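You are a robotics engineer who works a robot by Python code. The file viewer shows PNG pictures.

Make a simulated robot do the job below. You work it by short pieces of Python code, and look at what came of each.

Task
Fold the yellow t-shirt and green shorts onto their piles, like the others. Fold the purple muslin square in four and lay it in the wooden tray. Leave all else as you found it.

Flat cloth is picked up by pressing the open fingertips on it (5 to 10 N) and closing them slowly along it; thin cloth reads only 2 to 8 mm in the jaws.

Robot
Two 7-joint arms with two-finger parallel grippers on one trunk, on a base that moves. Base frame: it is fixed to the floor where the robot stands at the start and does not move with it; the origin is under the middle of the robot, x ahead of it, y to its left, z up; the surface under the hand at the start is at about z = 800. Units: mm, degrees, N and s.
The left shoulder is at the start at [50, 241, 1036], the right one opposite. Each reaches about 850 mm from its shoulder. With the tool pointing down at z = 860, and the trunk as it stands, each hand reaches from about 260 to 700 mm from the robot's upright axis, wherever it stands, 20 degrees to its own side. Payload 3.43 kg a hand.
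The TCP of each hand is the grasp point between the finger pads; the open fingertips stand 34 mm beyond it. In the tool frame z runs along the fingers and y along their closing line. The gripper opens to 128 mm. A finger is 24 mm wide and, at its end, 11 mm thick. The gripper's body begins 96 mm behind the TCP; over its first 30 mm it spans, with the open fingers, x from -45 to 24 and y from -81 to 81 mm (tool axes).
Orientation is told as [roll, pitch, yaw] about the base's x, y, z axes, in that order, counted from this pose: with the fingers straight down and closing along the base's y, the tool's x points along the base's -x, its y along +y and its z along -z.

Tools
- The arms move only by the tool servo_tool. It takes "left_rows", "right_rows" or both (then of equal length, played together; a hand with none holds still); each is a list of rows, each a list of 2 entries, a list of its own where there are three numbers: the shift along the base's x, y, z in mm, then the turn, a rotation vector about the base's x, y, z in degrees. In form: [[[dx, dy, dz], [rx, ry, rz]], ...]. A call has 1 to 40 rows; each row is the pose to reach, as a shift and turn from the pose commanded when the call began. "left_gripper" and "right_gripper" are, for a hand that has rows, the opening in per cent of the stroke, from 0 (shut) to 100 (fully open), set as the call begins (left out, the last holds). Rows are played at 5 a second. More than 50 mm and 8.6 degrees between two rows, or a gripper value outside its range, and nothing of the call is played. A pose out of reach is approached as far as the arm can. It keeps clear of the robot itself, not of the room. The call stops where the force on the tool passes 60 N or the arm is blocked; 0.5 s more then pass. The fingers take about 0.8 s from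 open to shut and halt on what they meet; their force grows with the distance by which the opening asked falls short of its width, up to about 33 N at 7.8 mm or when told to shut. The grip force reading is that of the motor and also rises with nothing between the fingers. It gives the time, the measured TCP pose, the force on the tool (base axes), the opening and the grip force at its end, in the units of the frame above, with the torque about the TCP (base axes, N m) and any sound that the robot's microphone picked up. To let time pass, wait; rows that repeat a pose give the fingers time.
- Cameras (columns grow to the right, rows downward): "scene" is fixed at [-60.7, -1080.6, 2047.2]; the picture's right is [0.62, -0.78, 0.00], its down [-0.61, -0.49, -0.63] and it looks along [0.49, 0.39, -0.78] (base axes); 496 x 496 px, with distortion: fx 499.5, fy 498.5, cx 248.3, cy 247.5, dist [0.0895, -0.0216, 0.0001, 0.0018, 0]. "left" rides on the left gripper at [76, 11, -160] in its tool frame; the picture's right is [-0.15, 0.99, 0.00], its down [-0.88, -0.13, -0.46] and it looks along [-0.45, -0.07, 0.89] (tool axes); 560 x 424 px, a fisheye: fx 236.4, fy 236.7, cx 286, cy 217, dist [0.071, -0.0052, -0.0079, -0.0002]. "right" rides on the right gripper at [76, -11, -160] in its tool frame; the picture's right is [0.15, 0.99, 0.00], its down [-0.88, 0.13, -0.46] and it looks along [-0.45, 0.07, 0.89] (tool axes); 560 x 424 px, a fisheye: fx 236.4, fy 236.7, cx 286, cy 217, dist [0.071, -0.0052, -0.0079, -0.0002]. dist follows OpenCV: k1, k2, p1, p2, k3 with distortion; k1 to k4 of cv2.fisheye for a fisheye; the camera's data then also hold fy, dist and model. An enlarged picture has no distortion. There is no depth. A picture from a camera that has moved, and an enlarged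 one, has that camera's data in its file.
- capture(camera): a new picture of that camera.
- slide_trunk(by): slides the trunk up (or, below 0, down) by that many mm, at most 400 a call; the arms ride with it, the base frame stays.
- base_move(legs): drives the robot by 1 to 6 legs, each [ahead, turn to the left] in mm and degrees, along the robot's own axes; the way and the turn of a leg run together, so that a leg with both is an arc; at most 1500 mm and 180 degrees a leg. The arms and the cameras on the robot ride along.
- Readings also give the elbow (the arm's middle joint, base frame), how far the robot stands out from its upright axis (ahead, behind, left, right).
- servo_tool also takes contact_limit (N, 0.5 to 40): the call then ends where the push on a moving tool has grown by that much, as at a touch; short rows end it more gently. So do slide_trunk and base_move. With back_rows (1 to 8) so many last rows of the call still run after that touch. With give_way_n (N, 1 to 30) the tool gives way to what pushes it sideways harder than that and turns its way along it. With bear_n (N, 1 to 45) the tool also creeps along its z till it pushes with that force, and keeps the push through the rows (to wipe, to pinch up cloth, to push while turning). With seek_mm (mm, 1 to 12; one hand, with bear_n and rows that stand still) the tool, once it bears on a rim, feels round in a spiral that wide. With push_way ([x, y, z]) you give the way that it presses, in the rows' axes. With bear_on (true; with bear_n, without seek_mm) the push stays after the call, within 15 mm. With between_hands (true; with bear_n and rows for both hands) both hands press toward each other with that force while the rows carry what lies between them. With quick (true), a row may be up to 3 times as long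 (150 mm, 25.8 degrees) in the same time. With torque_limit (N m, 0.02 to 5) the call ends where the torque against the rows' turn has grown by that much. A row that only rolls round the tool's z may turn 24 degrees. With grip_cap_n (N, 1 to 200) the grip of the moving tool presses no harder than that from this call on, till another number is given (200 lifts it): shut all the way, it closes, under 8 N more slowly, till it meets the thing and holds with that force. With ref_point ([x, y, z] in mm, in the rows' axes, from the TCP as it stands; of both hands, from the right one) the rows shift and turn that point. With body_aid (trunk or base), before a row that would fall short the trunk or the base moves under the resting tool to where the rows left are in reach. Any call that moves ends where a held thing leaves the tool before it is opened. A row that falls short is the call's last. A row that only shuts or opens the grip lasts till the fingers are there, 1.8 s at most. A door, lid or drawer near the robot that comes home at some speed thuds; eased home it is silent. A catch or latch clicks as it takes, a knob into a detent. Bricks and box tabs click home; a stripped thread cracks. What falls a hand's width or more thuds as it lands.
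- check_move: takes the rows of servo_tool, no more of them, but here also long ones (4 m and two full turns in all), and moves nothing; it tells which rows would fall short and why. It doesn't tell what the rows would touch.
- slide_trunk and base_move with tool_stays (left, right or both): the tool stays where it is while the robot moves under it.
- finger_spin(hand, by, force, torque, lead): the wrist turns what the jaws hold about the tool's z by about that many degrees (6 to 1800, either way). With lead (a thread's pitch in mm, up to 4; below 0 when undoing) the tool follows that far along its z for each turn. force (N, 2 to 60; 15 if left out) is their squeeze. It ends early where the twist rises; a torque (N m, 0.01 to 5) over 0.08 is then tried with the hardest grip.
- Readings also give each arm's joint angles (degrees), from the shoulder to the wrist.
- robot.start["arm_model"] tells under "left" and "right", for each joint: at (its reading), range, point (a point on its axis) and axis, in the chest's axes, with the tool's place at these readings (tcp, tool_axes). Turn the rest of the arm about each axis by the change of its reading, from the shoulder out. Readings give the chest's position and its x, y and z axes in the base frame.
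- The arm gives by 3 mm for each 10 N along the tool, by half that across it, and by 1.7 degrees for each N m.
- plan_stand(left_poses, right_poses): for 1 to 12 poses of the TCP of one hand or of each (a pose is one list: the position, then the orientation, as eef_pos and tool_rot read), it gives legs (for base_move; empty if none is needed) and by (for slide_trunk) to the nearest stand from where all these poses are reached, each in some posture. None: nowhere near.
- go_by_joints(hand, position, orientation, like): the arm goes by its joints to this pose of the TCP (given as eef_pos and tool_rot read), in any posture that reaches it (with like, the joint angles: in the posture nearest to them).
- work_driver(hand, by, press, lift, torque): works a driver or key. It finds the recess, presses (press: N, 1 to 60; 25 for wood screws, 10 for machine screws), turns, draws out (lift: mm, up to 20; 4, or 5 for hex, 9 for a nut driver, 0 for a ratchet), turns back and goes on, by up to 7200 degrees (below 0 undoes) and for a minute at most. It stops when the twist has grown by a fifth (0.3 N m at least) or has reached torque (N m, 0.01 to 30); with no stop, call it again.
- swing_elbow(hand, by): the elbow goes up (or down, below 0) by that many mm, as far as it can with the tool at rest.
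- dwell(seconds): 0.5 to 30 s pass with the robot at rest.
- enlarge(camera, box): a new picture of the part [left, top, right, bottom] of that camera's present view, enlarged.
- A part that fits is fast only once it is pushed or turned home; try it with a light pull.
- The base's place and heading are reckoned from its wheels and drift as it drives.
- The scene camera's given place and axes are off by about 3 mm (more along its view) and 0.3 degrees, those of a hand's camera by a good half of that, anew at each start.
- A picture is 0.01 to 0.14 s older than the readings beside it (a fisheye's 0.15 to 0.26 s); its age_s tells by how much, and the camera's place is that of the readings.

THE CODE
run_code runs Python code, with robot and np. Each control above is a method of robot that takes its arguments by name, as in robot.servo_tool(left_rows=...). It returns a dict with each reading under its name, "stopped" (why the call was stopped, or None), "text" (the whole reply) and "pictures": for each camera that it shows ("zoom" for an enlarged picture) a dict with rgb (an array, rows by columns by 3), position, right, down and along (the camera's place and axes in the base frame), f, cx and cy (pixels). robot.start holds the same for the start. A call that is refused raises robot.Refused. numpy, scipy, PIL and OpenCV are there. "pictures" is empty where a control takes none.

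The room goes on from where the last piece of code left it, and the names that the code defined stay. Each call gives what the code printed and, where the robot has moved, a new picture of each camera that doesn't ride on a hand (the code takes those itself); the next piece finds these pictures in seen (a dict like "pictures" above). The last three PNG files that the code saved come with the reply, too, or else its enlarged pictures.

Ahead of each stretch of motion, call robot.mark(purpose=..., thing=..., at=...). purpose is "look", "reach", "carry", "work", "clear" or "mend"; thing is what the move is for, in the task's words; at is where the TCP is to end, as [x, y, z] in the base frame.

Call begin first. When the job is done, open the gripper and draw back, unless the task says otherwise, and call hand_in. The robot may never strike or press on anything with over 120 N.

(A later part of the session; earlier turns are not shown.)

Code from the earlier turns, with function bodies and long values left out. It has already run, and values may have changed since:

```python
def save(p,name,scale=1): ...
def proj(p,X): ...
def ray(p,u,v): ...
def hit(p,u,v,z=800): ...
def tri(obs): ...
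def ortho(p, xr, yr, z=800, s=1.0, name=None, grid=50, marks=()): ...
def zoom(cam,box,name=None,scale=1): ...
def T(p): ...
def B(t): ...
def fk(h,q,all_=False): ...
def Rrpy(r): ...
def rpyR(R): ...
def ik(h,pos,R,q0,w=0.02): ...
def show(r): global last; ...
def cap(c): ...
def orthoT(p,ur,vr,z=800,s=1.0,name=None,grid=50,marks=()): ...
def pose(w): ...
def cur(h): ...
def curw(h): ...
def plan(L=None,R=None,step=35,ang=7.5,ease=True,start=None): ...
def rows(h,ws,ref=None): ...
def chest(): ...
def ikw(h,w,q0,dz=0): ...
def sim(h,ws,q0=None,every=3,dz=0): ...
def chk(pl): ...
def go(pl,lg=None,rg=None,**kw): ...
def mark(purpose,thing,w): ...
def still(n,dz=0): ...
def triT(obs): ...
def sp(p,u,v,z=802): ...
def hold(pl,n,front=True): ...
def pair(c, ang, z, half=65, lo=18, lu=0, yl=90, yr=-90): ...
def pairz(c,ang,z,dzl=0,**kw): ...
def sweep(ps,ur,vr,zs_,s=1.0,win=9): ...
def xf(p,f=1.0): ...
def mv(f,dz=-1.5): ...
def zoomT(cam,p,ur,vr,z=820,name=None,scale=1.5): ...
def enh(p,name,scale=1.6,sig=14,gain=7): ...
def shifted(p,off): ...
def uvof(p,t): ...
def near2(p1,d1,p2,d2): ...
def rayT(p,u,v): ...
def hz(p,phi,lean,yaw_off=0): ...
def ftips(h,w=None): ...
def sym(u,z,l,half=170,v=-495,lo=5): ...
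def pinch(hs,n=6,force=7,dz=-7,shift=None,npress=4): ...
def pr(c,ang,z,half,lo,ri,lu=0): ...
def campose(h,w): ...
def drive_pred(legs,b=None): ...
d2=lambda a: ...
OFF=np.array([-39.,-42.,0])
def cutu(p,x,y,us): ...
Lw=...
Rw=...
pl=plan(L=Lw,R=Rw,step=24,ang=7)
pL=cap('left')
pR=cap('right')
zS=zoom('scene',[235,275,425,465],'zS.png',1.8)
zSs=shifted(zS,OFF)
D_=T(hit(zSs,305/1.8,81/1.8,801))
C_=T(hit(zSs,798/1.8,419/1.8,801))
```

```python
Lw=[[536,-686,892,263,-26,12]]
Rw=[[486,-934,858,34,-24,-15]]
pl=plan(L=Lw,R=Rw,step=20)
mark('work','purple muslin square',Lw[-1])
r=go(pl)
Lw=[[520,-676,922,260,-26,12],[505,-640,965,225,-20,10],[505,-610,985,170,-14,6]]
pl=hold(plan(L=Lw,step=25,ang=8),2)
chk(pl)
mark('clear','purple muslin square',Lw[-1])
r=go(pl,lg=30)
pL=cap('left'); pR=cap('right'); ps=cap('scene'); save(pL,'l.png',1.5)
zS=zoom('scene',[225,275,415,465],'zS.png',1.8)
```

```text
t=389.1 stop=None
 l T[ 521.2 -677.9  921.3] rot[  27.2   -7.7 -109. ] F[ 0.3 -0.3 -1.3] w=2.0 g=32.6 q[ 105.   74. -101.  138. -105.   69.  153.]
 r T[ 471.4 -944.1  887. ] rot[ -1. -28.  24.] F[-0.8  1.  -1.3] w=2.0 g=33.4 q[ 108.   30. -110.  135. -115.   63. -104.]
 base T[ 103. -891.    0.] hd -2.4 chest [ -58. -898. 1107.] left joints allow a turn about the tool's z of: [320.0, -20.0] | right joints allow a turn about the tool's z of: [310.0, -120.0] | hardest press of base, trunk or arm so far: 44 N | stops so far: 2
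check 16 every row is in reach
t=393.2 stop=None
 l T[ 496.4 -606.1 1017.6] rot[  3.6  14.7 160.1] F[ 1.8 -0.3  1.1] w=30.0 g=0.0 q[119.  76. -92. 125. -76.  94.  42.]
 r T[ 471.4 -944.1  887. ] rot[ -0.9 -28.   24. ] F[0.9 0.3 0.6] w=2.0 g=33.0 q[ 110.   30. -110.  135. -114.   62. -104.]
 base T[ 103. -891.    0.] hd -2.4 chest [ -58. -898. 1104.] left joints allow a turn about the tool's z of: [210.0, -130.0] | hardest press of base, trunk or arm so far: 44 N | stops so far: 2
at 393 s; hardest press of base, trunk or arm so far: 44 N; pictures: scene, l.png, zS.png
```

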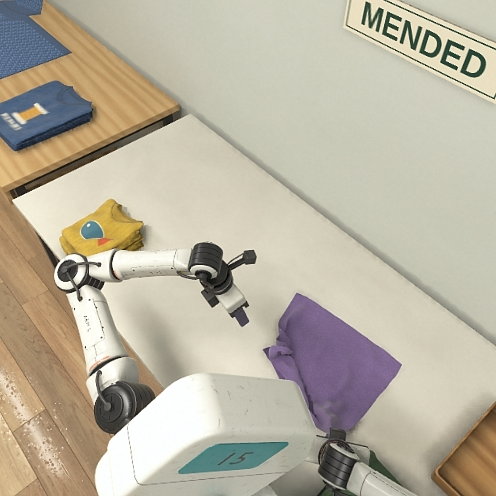

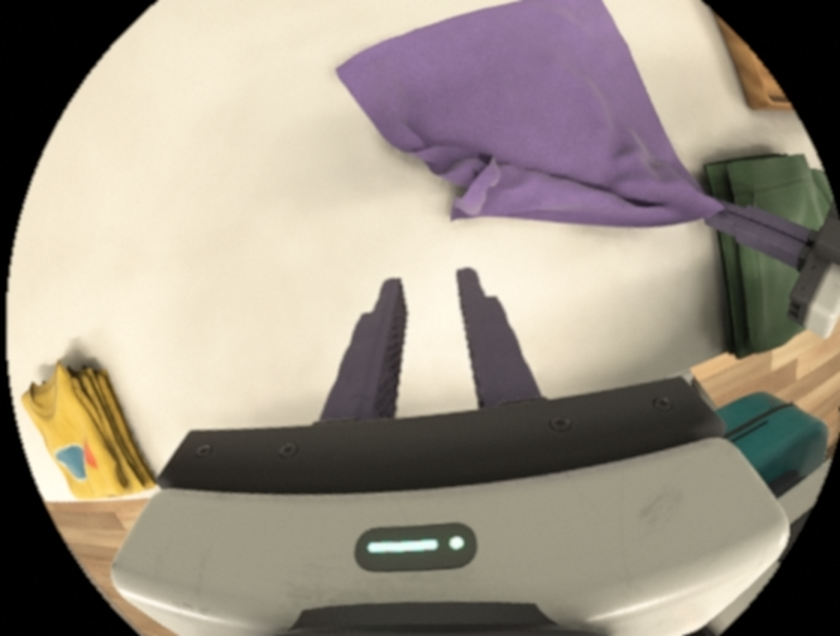

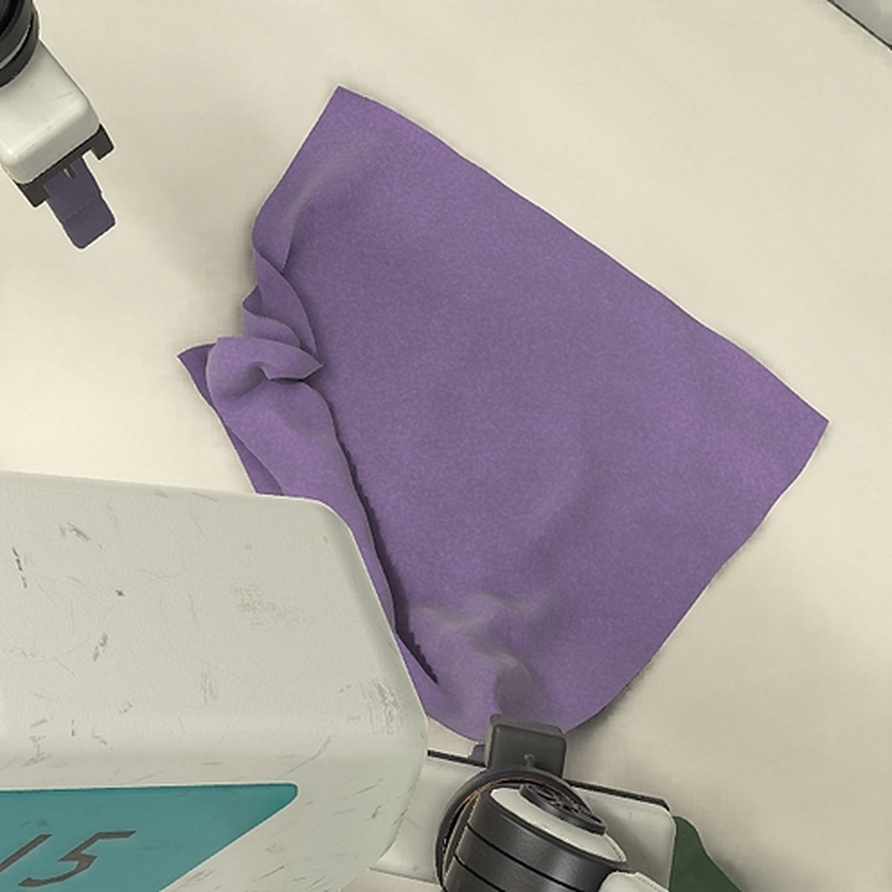

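```python
zL=zoom('left',[262,75,372,175],'zL.png',1.7)
zS=zoom('scene',[255,320,315,385],'zS.png',1.8)
pL=cap('left')
orthoT(pL,(430,830),(-1000,-560),z=803,s=2.1,name='oL.png')
```

```text
at 393 s; hardest press of base, trunk or arm so far: 44 N; pictures: zL.png, zS.png, oL.png
```

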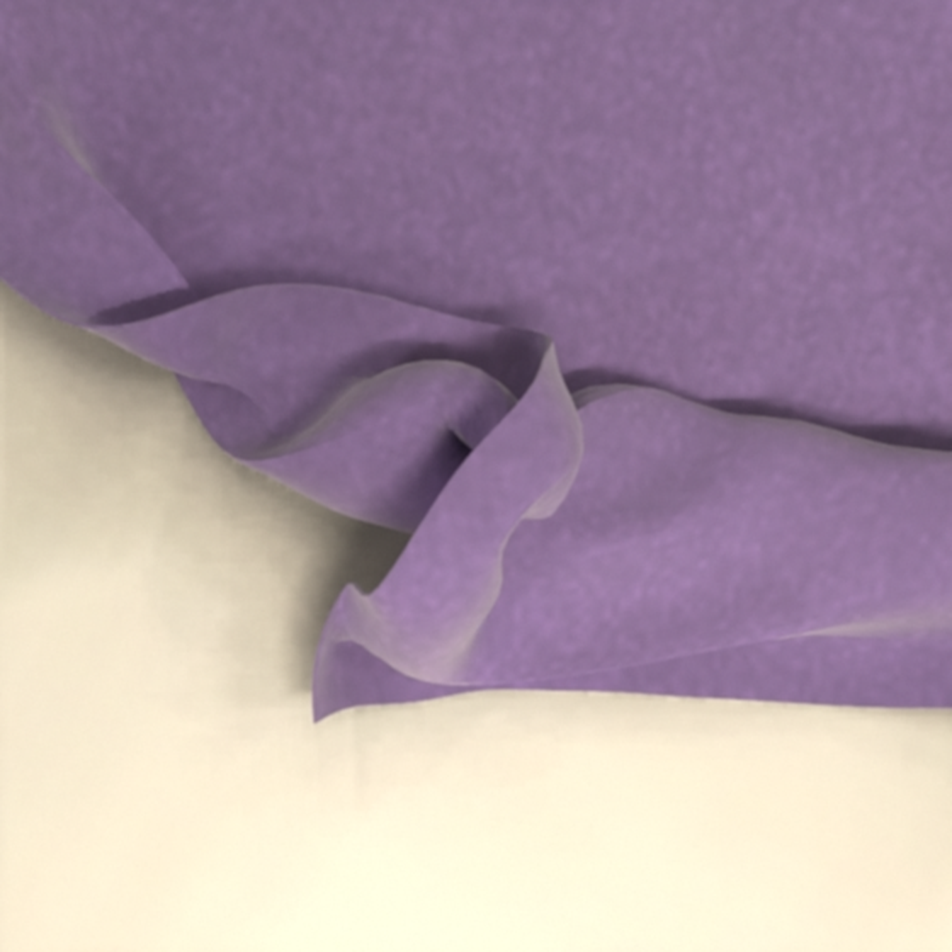

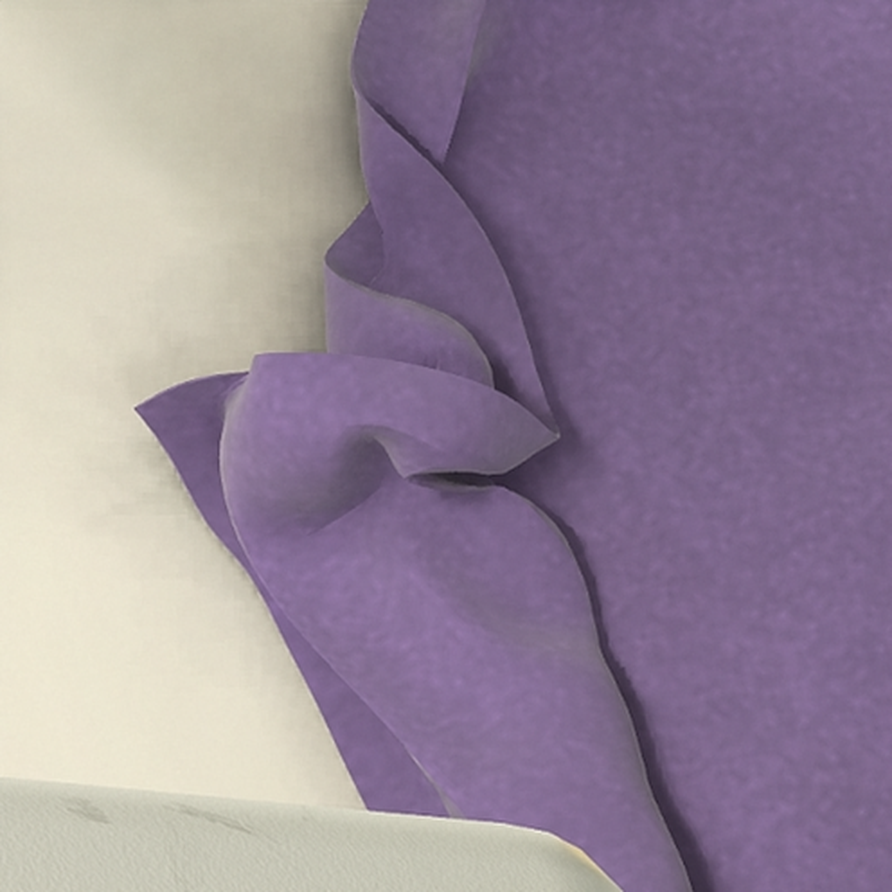

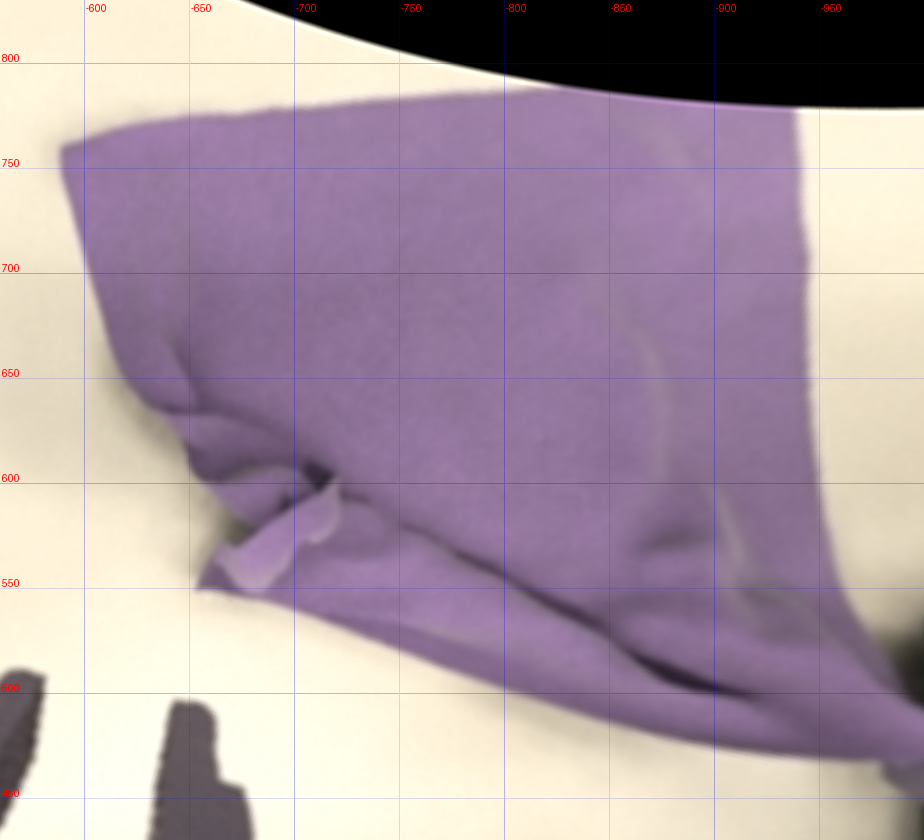

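```python
zS2=zoom('scene',[255,275,345,365])
OFFm=np.array([-37.,-40.,0])
zSs=shifted(zS,OFFm)
for nme,l,s in [('A',(314,722),(135,408)),('peak',(351,585),(256,355)),('tip',(551,343),(559,435)),('kink',(88,325),(355,88)),('k2',(186,286),(445,160)),('notch',(524,517),(408,477)),('c',(235,458),(326,260))]:
    print(nme,triT([(zL,l[0]/1.7,l[1]/1.7),(zSs,s[0]/1.8,s[1]/1.8)]))
print('D L',T(hit(pL,337/1.5,70/1.5,801)).round(),'D S',T(hit(shifted(ps,OFFm),298.5,292.5,801)).round())
```

```text
A (array([ 548., -654.,  796.]), array([0.2, 0.2]))
peak (array([ 569., -667.,  811.]), array([0.8, 0.8]))
tip (array([ 601., -719.,  812.]), array([0.5, 0.5]))
kink (array([ 631., -633.,  802.]), array([3., 3.]))
k2 (array([ 635., -655.,  797.]), array([1.7, 1.7]))
notch (array([ 572., -705.,  811.]), array([1.1, 1.1]))
c (array([ 602., -654.,  793.]), array([1.4, 1.4]))
D L [ 758. -590.  801.] D S [ 753. -588.  801.]
at 393 s; hardest press of base, trunk or arm so far: 44 N; pictures: 506_zoom.png
```

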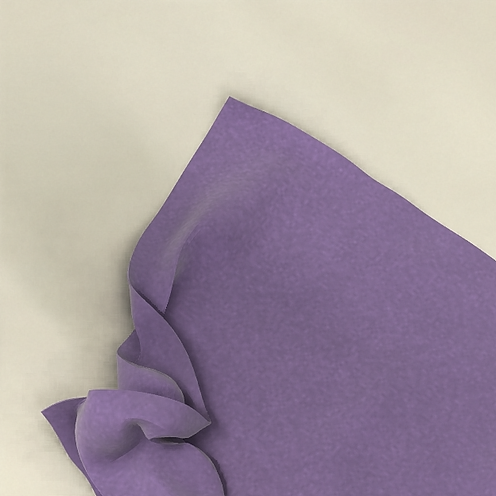

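```python
Ac=np.array([550,-654.]); cA=Ac+14*d2(-107)+15*d2(-17); print(cA)
Lw=[[540,-650,900,105,-4,2],[*cA,834,73,0,0]]
pl=plan(L=Lw,ang=8.3)
chk(pl)
mark('reach','purple muslin square',Lw[-1])
r=go(pl,lg=30)
zLp=zL
zL=zoom('left',[220,100,360,240],'zL.png',1.5)
```

```text
[ 560.25136747 -671.77384215]
check 13 every row is in reach
t=396.3 stop=None
 l T[ 560.4 -672.3  867.9] rot[ 0.1 -0.1 62.7] F[0.9 1.4 1.9] w=30.0 g=0.2 q[  99.   51. -102.  106.  -86.   84.  -50.]
 r T[ 471.4 -944.1  887. ] rot[ -0.9 -28.   24. ] F[-0.2  2.   0.7] w=2.0 g=33.5 q[ 110.   30. -110.  135. -114.   62. -104.]
 base T[ 103. -891.    0.] hd -2.4 chest [ -58. -898. 1104.] left joints allow a turn about the tool's z of: [120.0, -220.0] | hardest press of base, trunk or arm so far: 44 N | stops so far: 2
at 396 s; hardest press of base, trunk or arm so far: 44 N; pictures: scene, zL.png
```

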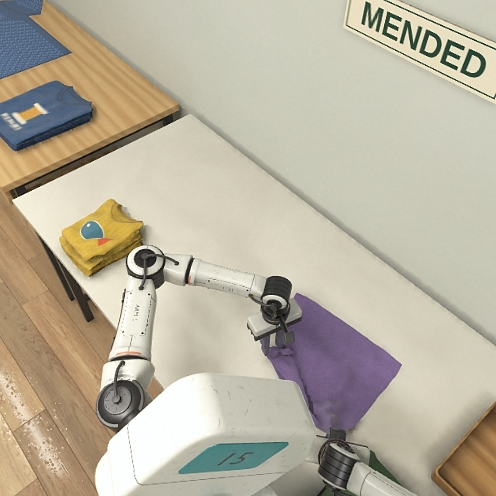

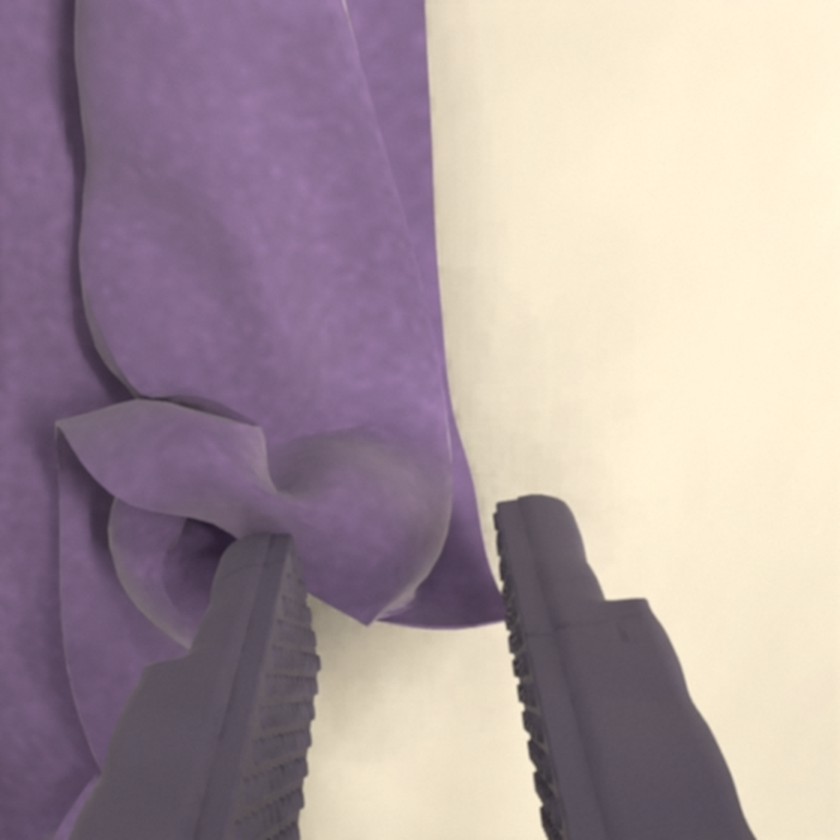

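```python
from PIL import Image, ImageDraw
def foot(p,c,yaw,op,z,name,scale=1.5):
    im=Image.fromarray(p['rgb']).resize((int(p['rgb'].shape[1]*scale),int(p['rgb'].shape[0]*scale)),Image.LANCZOS); dr=ImageDraw.Draw(im)
    for zz,col in zip(z,('red','yellow','cyan')):
        for s in (1,-1):
            P=[np.array(c)+a*d2(yaw)+s*b*d2(yaw+90) for a,b in ((-12,op/2),(12,op/2),(12,op/2+11),(-12,op/2+11))]
            Q=[tuple(np.array(proj(p,B([*x,zz])))*scale) for x in P]; dr.line(Q+Q[:1],fill=col,width=2)
    im.save(name)
foot(zL,cA,73,30,(801,817),'f.png')
foot(zLp,cA,73,30,(801,817),'f2.png',1.7)
```

```text
at 396 s; hardest press of base, trunk or arm so far: 44 N; pictures: f.png, f2.png
```

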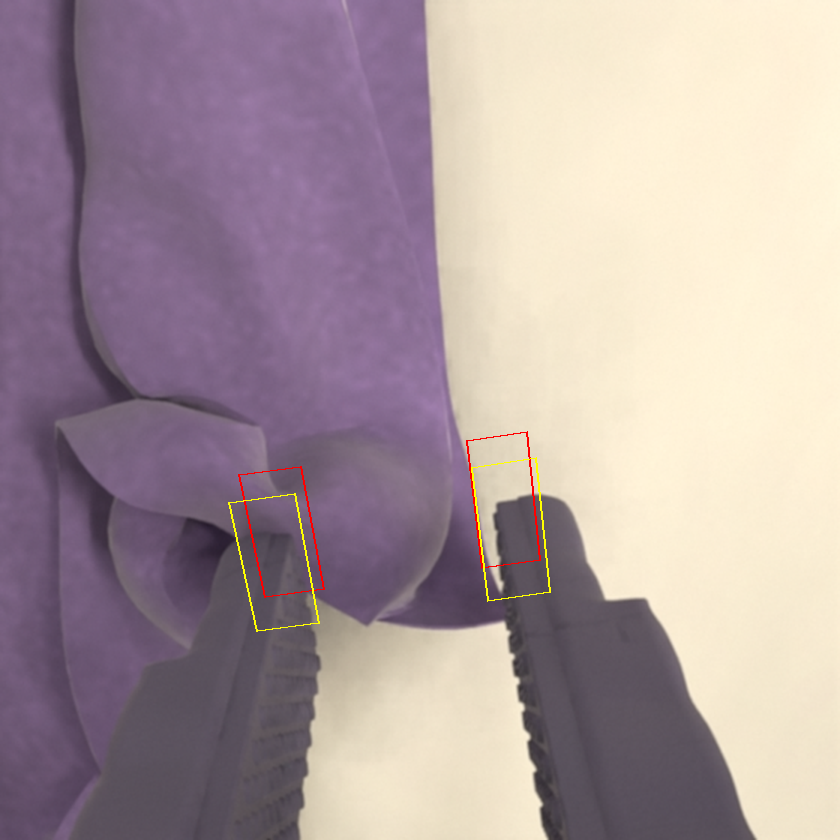

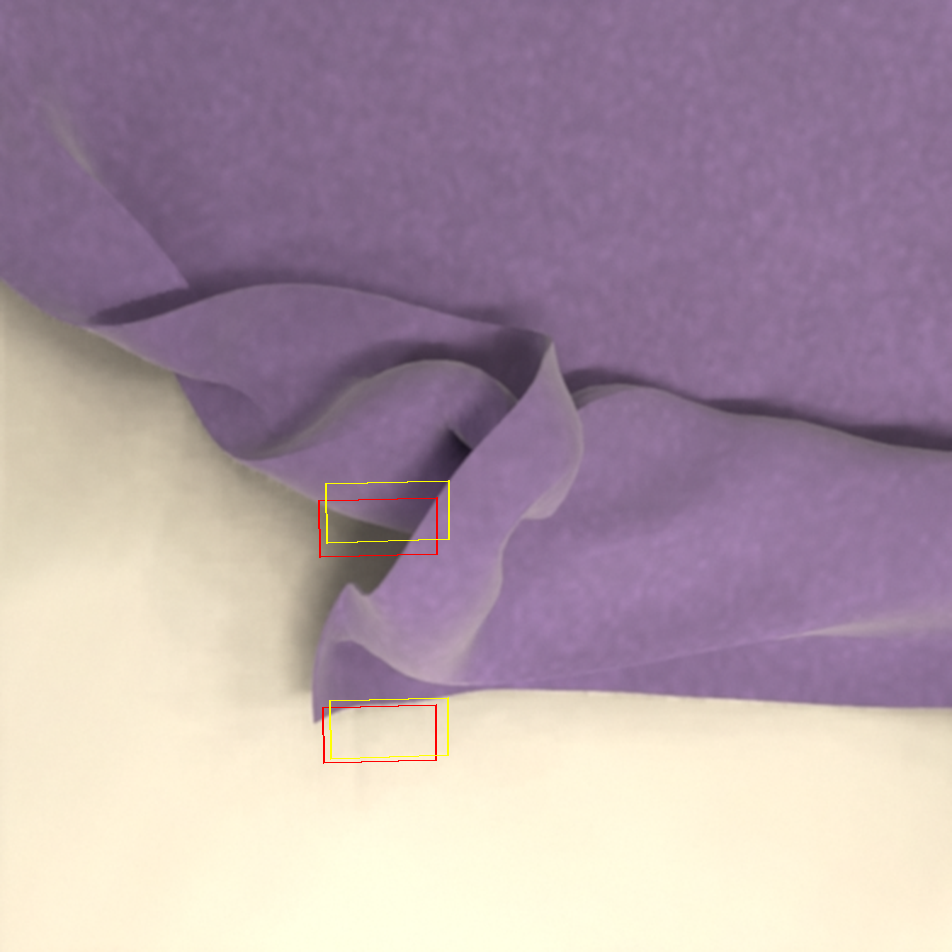

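```python
cA2=cA+8*d2(73)-1*d2(-17)
Lw=[[*cA2,822,73,0,0],[*cA2,809,73,0,0]]
pl=plan(L=Lw,step=12)
mark('work','purple muslin square',Lw[-1])
r=go(pl)
r=pinch(['left'],n=5,force=6,dz=-7,npress=3)
zL=zoom('left',[220,100,360,240],'zL.png',1.5)
```

```text
t=397.4 stop=None
 l T[ 561.7 -663.4  843. ] rot[ 0.1  0.  62.8] F[1.7 1.2 1.2] w=30.0 g=0.0 q[  97.   52. -104.  106.  -88.   81.  -52.]
 r T[ 471.5 -944.2  887. ] rot[ -0.9 -28.   24. ] F[0.1 1.6 1. ] w=2.0 g=33.5 q[ 110.   30. -110.  135. -114.   62. -104.]
 base T[ 103. -891.    0.] hd -2.4 chest [ -58. -898. 1105.] left joints allow a turn about the tool's z of: [120.0, -220.0] | hardest press of base, trunk or arm so far: 44 N | stops so far: 2
t=398.3 stop=None
 l T[ 561.5 -663.4  835.7] rot[ 0.1  0.  62.8] F[1.4 0.4 2.6] w=30.0 g=0.0 q[  97.   52. -104.  106.  -89.   80.  -51.]
 r T[ 471.5 -944.1  887. ] rot[ -0.9 -28.   24. ] F[0.2 1.5 1. ] w=2.0 g=33.4 q[ 110.   30. -110.  135. -114.   62. -104.]
 base T[ 103. -891.    0.] hd -2.4 chest [ -58. -898. 1105.] left joints allow a turn about the tool's z of: [120.0, -220.0] | hardest press of base, trunk or arm so far: 44 N | stops so far: 2
t=404.3 stop=None
 l T[ 561.7 -663.6  835.6] rot[-0.5  0.1 62.8] F[ 1.6 -0.3  5.4] w=2.3 g=6.9 q[  96.   53. -104.  106.  -89.   80.  -51.]
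 r T[ 471.3 -944.2  887. ] rot[ -0.9 -28.   24. ] F[0.1 1.5 1. ] w=2.0 g=32.7 q[ 110.   30. -110.  135. -114.   62. -104.]
 base T[ 103. -891.    0.] hd -2.4 chest [ -59. -899. 1105.] left joints allow a turn about the tool's z of: [120.0, -220.0] | hardest press of base, trunk or arm so far: 44 N | stops so far: 2
at 404 s; hardest press of base, trunk or arm so far: 44 N; pictures: scene, zL.png
```

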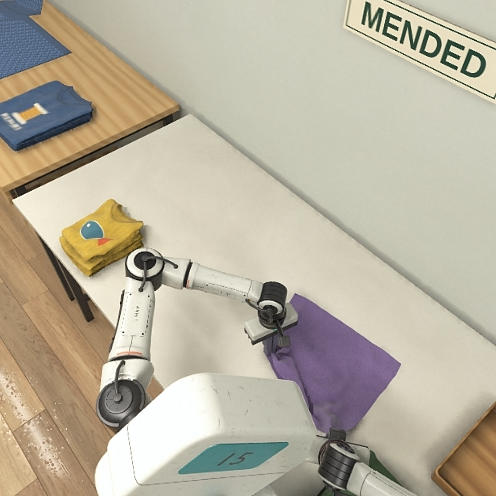

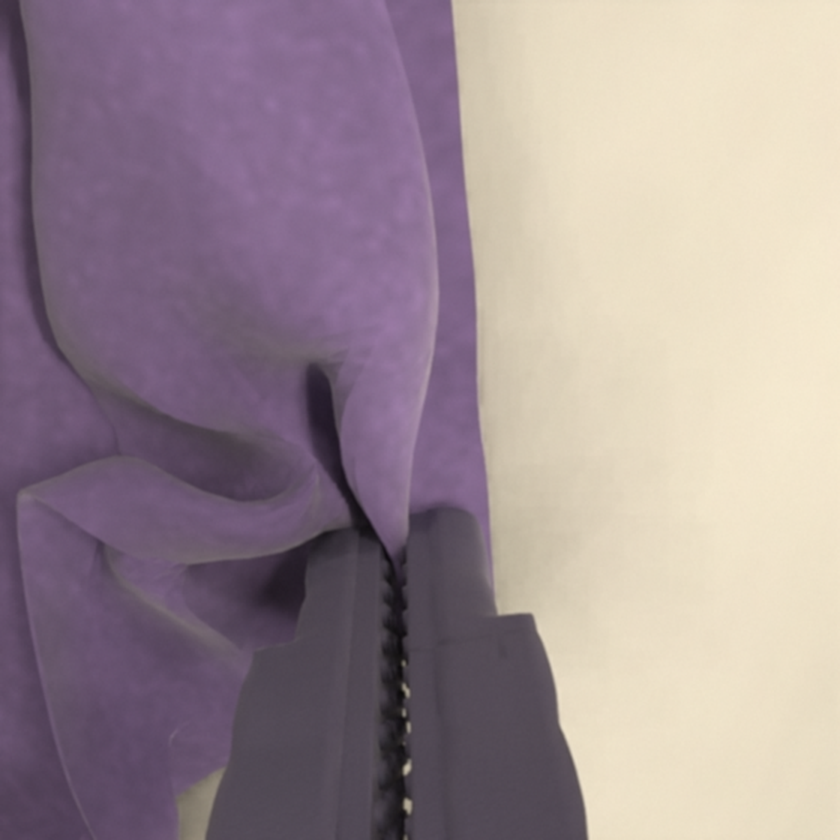

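```python
Lw=[[548,-652,875,80,-3,2],[530,-638,935,90,-6,4],[480,-634,868,95,-6,3],[440,-633,818,96,-5,2]]
Rw=[[525,-936,895,34,-24,-15],[552,-941,930,34,-24,-15],[505,-942,868,34,-22,-15],[464,-943,820,34,-20,-15]]
pl=plan(L=Lw,R=Rw,step=20)
sim('left',pl['left'],every=30)
chk(pl)
mark('work','purple muslin square',Lw[-1])
r=go(pl,0,0,grip_cap_n=200)
pL=cap('left'); pR=cap('right'); ps=cap('scene'); save(pL,'l.png',1.5)
zS=zoom('scene',[225,275,415,465],'zS.png',1.8)
```

```text
l 0 [ 560 -662  812   74   -1    0] q [  97   53 -104  107  -88   81  -51] e0.0 elb [ 372 -427 1126] wr [ 557 -660 1082]
l 15 [ 440 -633  818   96   -5    2] q [ 100   76 -106  138  -96   81  -19] e0.0 elb [ 268 -364 1116] wr [ 416 -624 1087]
check 16 every row is in reach
t=408.0 stop=None
 l T[ 436.8 -631.9  849.4] rot[-4.4  2.3 85.4] F[ 1.3 -0.1  0.6] w=2.3 g=6.9 q[  98.   76. -104.  138.  -96.   81.  -20.]
 r T[ 452.  -951.5  850.8] rot[  1.4 -24.9  23.4] F[0.7 0.8 1. ] w=2.0 g=33.0 q[ 104.   31. -113.  136. -118.   61. -103.]
 base T[ 103. -891.    0.] hd -2.4 chest [ -58. -898. 1106.] left joints allow a turn about the tool's z of: [150.0, -190.0] | right joints allow a turn about the tool's z of: [310.0, -120.0] | hardest press of base, trunk or arm so far: 44 N | stops so far: 2
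at 408 s; hardest press of base, trunk or arm so far: 44 N; pictures: scene, l.png, zS.png
```

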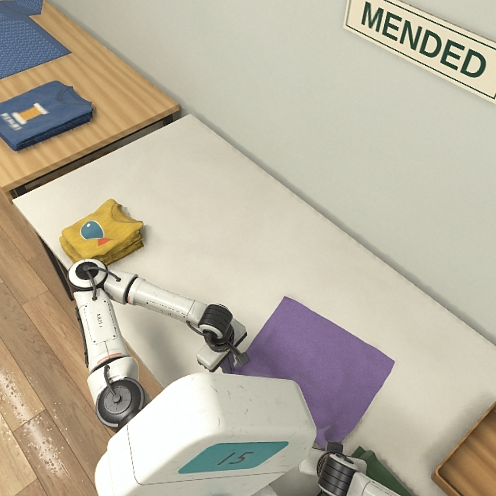

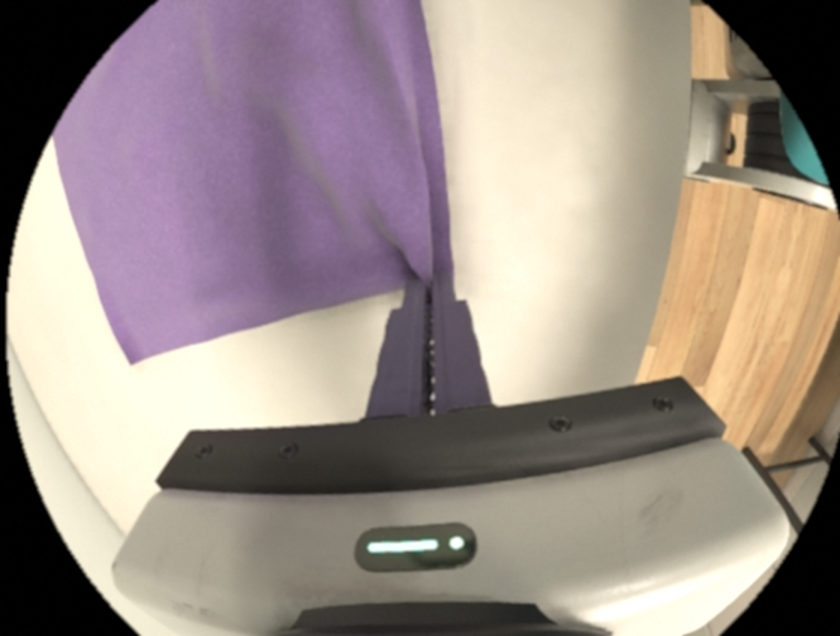

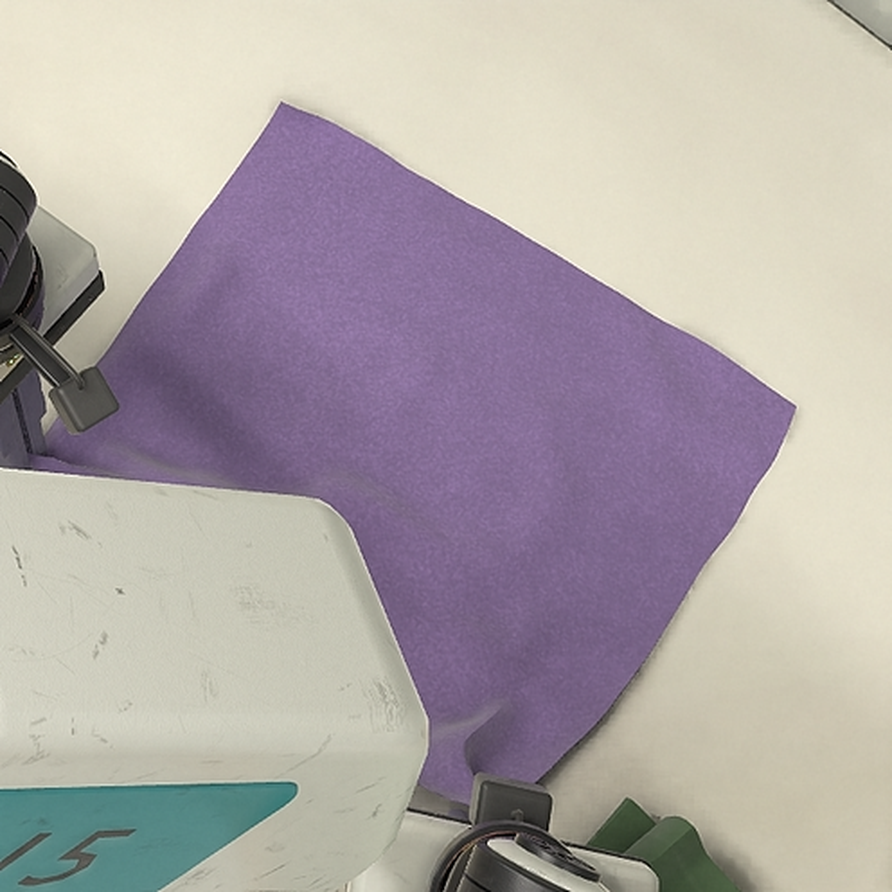

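```python
zSs=shifted(zS,OFFm)
D_=T(hit(zSs,281/1.8,102/1.8,801)); C_=T(hit(zSs,797/1.8,406/1.8,801)); print(D_.round(),C_.round(),np.linalg.norm(D_-C_))
print('D by L',T(hit(pL,132/1.5,364/1.5,801)).round())
Lw=[[436,-633,806,96,-3,1]]; Rw=[[460,-944,810,34,-20,-15]]
mark('work','purple muslin square',Lw[-1])
r=go(plan(L=Lw,R=Rw,step=15))
Lw=[[435,-633,835,96,-3,1],[470,-630,900,97,-2,4],[545,-625,930,98,-1,8]]
Rw=[[450,-951,838,33,-20,-15],[490,-945,905,-10,-12,-12],[580,-930,935,-70,-3,-9]]
pl=hold(plan(L=Lw,R=Rw,step=28,ang=8.3),3)
chk(pl)
mark('clear','purple muslin square',Lw[-1])
r=go(pl,50,50)
pL=cap('left'); pR=cap('right'); ps=cap('scene')
orthoT(pL,(360,860),(-1030,-530),z=801,s=1.8,name='oL.png')
orthoT(pR,(360,860),(-1030,-530),z=801,s=1.8,name='oR.png')
zS=zoom('scene',[215,275,415,475],'zS.png',1.8)
```

```text
[ 713. -569.  801.] [ 792. -912.  801.] 352.21088169333325
D by L [ 733. -564.  801.]
t=408.8 stop=None
 l T[ 433.9 -632.3  839.9] rot[-3.   1.4 85.9] F[1.9 1.1 0.4] w=2.3 g=7.0 q[  97.   74. -105.  137.  -97.   81.  -18.]
 r T[ 449.6 -952.7  841.3] rot[  1.4 -25.   23.5] F[0.2 1.1 1.6] w=2.0 g=32.9 q[ 103.   31. -114.  136. -121.   61. -102.]
 base T[ 103. -891.    0.] hd -2.4 chest [ -58. -898. 1106.] left joints allow a turn about the tool's z of: [150.0, -190.0] | right joints allow a turn about the tool's z of: [320.0, -120.0] | hardest press of base, trunk or arm so far: 44 N | stops so far: 2
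check 19 every row is in reach
t=413.7 stop=None
 l T[ 544.9 -620.3  964.1] rot[ 0.4  7.8 87.4] F[1.1 0.7 0.8] w=49.9 g=0.1 q[108.  64. -95. 107. -74.  92. -36.]
 r T[ 578.  -935.7  968.2] rot[  5.6   7.7 -80.3] F[ 0.6 -0.2  1.4] w=50.3 g=0.0 q[ 112.   19. -103.   88.  -67.   77.  -46.]
 base T[ 103. -891.    0.] hd -2.4 chest [ -58. -898. 1105.] left joints allow a turn about the tool's z of: [130.0, -210.0] | right joints allow a turn about the tool's z of: [250.0, -130.0] | hardest press of base, trunk or arm so far: 44 N | stops so far: 2
at 414 s; hardest press of base, trunk or arm so far: 44 N; pictures: scene, oL.png, oR.png, zS.png
```

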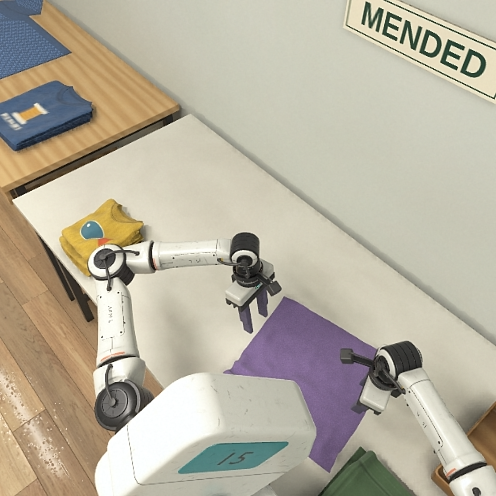

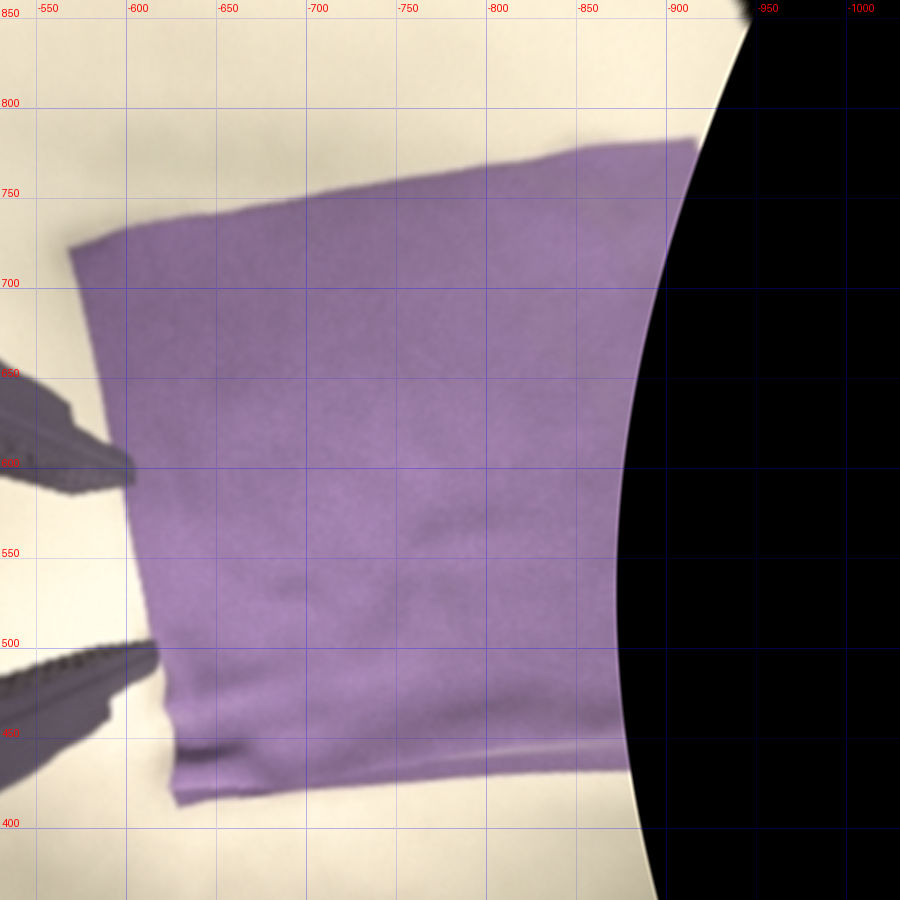

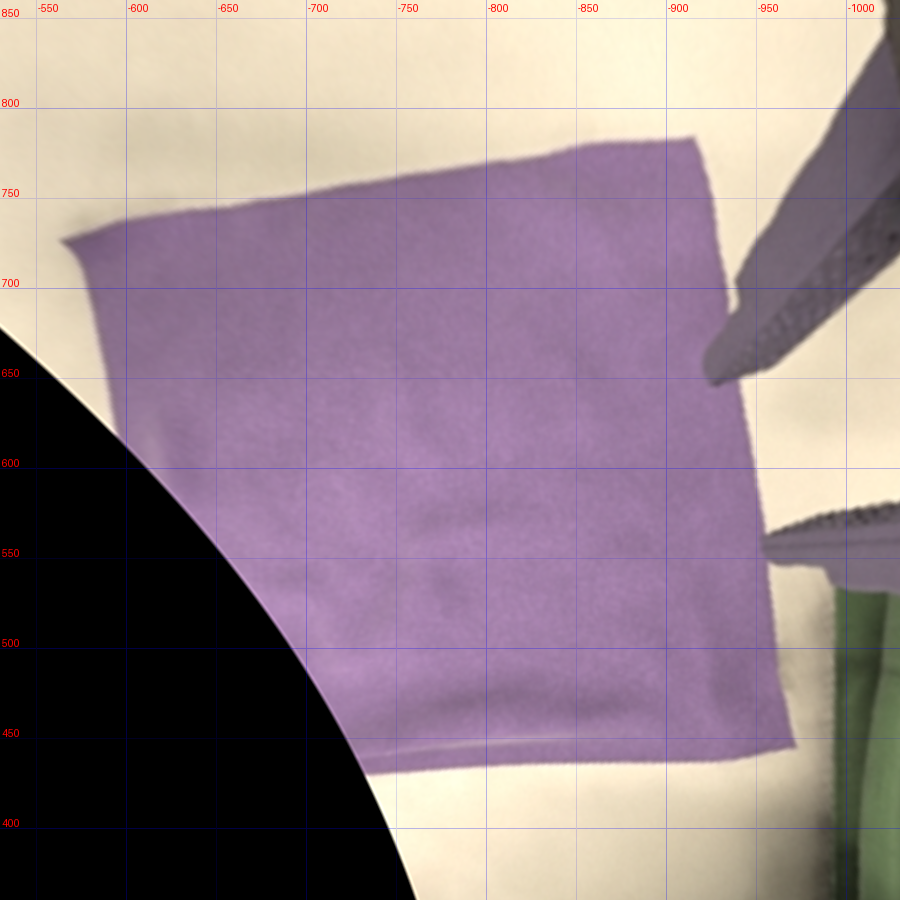

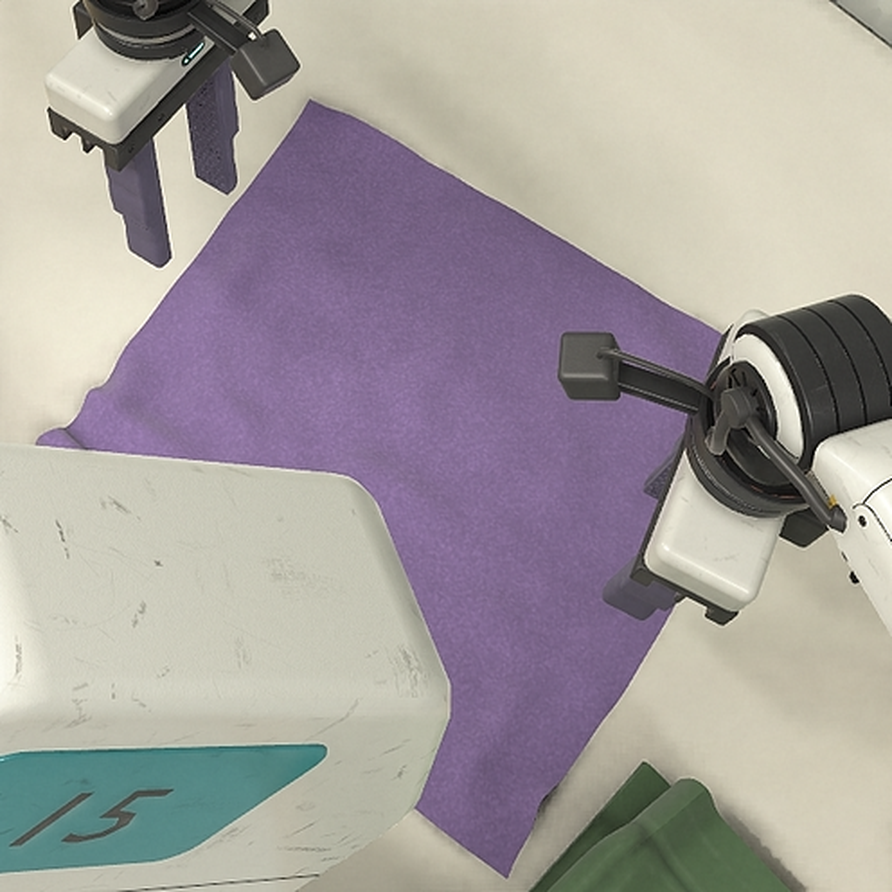

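```python
def prl(c,ang,z,half,lo,lf):
    # both hands on a line at direction ang, cameras inward, leaning outward by lo and back (toward ang+90) by lf
    d=d2(ang); b=d2(ang+90); c=np.array(c,float)
    return [*(c+half*d),z,ang,*(lo*d+lf*b)],[*(c-half*d),z,ang-180,*(-lo*d+lf*b)]
c1=np.array([584.5,-774]); H=150
wa=[prl(c1,99,850,H,3,0),prl(c1,99,812,H,2,0)]
pla=plan(L=[w[0] for w in wa],R=[w[1] for w in wa])
qL=sim('left',pla['left'],every=30); qR=sim('right',pla['right'],every=30)
e2_=np.array([526,-826.])
wb=[prl(c1+[5,0],100,880,H,2,6),prl(c1+[50,8],106,965,H,3,20),prl(e2_+200*d2(22),112,975,H,4,32),prl(e2_+195*d2(22),112,950,H,4,32),prl(e2_+95*d2(22),112,875,H,4,28),prl(e2_,112,810,H,4,22)]
plb=plan(L=[w[0] for w in wb],R=[w[1] for w in wb],step=22,start={'left':wa[-1][0],'right':wa[-1][1]})
qL=sim('left',plb['left'],qL,every=5); qR=sim('right',plb['right'],qR,every=5)
w2=pair((590,-800),22,805,64,18)
print(w2)
for h,w,q in (('left',w2[0],qL),('right',w2[1],qR)):
    p_=plan(**{('L' if h=='left' else 'R'):[w]},start={h:plb[h][-1]}); sim(h,p_[h],q,every=40)
```

```text
l 0 [ 550 -625  916   98   -1    7] q [107  63 -96 107 -76  91 -36] e0.0 elb [ 325 -394 1148] wr [ 547 -594 1185]
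l 4 [ 561 -626  812   99    0    2] q [  97   59 -103  106  -87   81  -32] e0.0 elb [ 348 -407 1122] wr [ 560 -617 1082]
r 0 [ 588 -928  920  -74   -2   -8] q [ 111   17 -104   85  -67   77  -45] e0.0 elb [  424 -1220  1208] wr [ 580 -963 1187]
r 4 [ 608 -922  812  -81    0   -2] q [ 101    8 -111   74  -72   73  -40] e0.0 elb [  447 -1173  1158] wr [ 609 -931 1082]
l 0 [ 561 -626  824   99   -1    2] q [  98   60 -102  107  -87   82  -32] e0.0 elb [ 345 -405 1125] wr [ 556 -617 1094]
l 5 [ 573 -625  930  102  -13    0] q [110  63 -97 115 -88  89 -24] e0.0 elb [ 326 -396 1156] wr [ 514 -627 1193]
l 10 [ 633 -616  973  110  -28   -6] q [ 112   60  -96  115 -101   87  -13] e0.0 elb [ 333 -403 1168] wr [ 508 -644 1210]
l 15 [ 617 -628  912  112  -30   -8] q [ 106   61 -101  124 -112   83   -1] e0.0 elb [ 335 -400 1148] wr [ 482 -663 1144]
l 20 [ 529 -663  853  112  -26   -6] q [ 101   61 -104  139 -117   85   15] e0.0 elb [ 340 -401 1131] wr [ 412 -691 1095]
l 22 [ 495 -677  828  112  -24   -5] q [  97   59 -106  142 -119   86   20] e5.5 elb [ 351 -409 1122] wr [ 393 -702 1074]
l 23 [ 478 -684  816  112  -22   -5] q [  95   57 -106  142 -119   86   23] e13.0 elb [ 360 -415 1115] wr [ 390 -710 1064]
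l 24 [ 470 -687  810  112  -22   -5] q [  93   56 -106  142 -119   86   24] e16.1 elb [ 364 -418 1111] wr [ 388 -713 1059]
r 0 [ 608 -922  824  -81   -1   -2] q [ 103    8 -111   76  -72   73  -39] e0.0 elb [  445 -1176  1165] wr [ 606 -932 1094]
r 5 [ 637 -918  930  -78  -12   -5] q [ 113   12 -106   81  -74   73  -39] e0.0 elb [  425 -1196  1220] wr [ 583 -942 1193]
r 10 [ 736 -897  973  -70  -25  -13] q [ 111   11 -104   70  -80   63  -53] e0.0 elb [  430 -1188  1212] wr [ 622 -957 1210]
r 15 [ 729 -906  912  -68  -27  -15] q [ 107   15 -109   80  -88   53  -47] e0.0 elb [  432 -1214  1190] wr [ 608 -974 1144]
r 20 [ 642 -941  853  -68  -23  -14] q [ 108   25 -114  101  -97   51  -33] e0.0 elb [  416 -1261  1187] wr [  538 -1003  1095]
r 24 [ 582 -965  810  -68  -19  -12] q [ 107   29 -118  112 -102   51  -26] e0.0 elb [  408 -1283  1177] wr [  495 -1020  1060]
([np.float64(649.3397666922745), np.float64(-776.0251780213816), 805, 22, np.float64(16.689309382202175), np.float64(6.742918681486416)], [np.float64(530.6602333077255), np.float64(-823.9748219786184), 805, -158, np.float64(-16.689309382202175), np.float64(-6.742918681486416)])
l 0 [ 477 -690  810  108  -20   -4] q [  94   56 -105  142 -118   85   19] e5.4 elb [ 361 -416 1112] wr [ 389 -711 1062]
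l 14 [ 649 -776  805   22   17    7] q [  87   17  -94   49  -74   95 -124] e0.0 elb [ 467 -595 1089] wr [ 727 -745 1062]
r 0 [ 580 -959  810  -72  -19  -12] q [ 107   28 -117  112 -103   52  -21] e0.0 elb [  411 -1277  1176] wr [  493 -1012  1060]
r 12 [ 531 -824  805 -158  -17   -7] q [  99    2 -106  100 -102   68   78] e0.0 elb [  451 -1144  1146] wr [ 453 -855 1062]
at 414 s; hardest press of base, trunk or arm so far: 44 N; pictures: none, as the robot has not moved
```

```python
mark('reach','purple muslin square',wa[-1][0])
r=go(pla,40,40)
mark('work','purple muslin square',wa[-1][0])
r=pinch(['left','right'],n=5,force=7,dz=-10,npress=4)
pL=cap('left'); pR=cap('right'); ps=cap('scene'); save(pL,'l.png',1.5); save(pR,'r.png',1.5)
zS=zoom('scene',[215,275,415,475],'zS.png',1.8)
```

```text
t=415.3 stop=None
 l T[ 560.7 -624.2  845.1] rot[ 0.   2.3 88.9] F[1.1 1.4 1.3] w=40.2 g=0.0 q[  97.   60. -104.  106.  -87.   80.  -33.]
 r T[ 607.9 -923.   845.7] rot[ -0.1   2.  -90.8] F[0.7 0.9 1.2] w=40.2 g=0.0 q[ 101.    8. -111.   74.  -73.   73.  -40.]
 base T[ 103. -891.    0.] hd -2.4 chest [ -58. -898. 1105.] left joints allow a turn about the tool's z of: [140.0, -200.0] | right joints allow a turn about the tool's z of: [230.0, -130.0] | hardest press of base, trunk or arm so far: 44 N | stops so far: 2
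t=416.3 stop=None
 l T[ 560.9 -624.3  835.5] rot[-0.1  2.4 88.9] F[0.9 0.7 2.5] w=40.2 g=0.0 q[  96.   60. -104.  106.  -88.   79.  -33.]
 r T[ 608.3 -923.2  835.7] rot[  0.    2.  -90.8] F[-0.5  1.4  3.2] w=40.2 g=0.0 q[ 100.    8. -111.   74.  -74.   72.  -40.]
 base T[ 103. -891.    0.] hd -2.4 chest [ -58. -898. 1105.] left joints allow a turn about the tool's z of: [140.0, -200.0] | right joints allow a turn about the tool's z of: [230.0, -130.0] | hardest press of base, trunk or arm so far: 44 N | stops so far: 2
t=422.3 stop=None
 l T[ 560.3 -625.1  835.3] rot[-0.3  2.1 89. ] F[0.5 1.2 8. ] w=2.3 g=3.6 q[  96.   59. -104.  106.  -89.   79.  -32.]
 r T[ 608.  -922.9  835.7] rot[  0.4   1.9 -91. ] F[-0.1  1.1  5.9] w=2.0 g=33.4 q[ 100.    8. -111.   74.  -74.   72.  -39.]
 base T[ 103. -891.    0.] hd -2.4 chest [ -59. -899. 1105.] left joints allow a turn about the tool's z of: [140.0, -200.0] | right joints allow a turn about the tool's z of: [230.0, -130.0] | hardest press of base, trunk or arm so far: 44 N | stops so far: 2
at 422 s; hardest press of base, trunk or arm so far: 44 N; pictures: scene, l.png, r.png, zS.png
```

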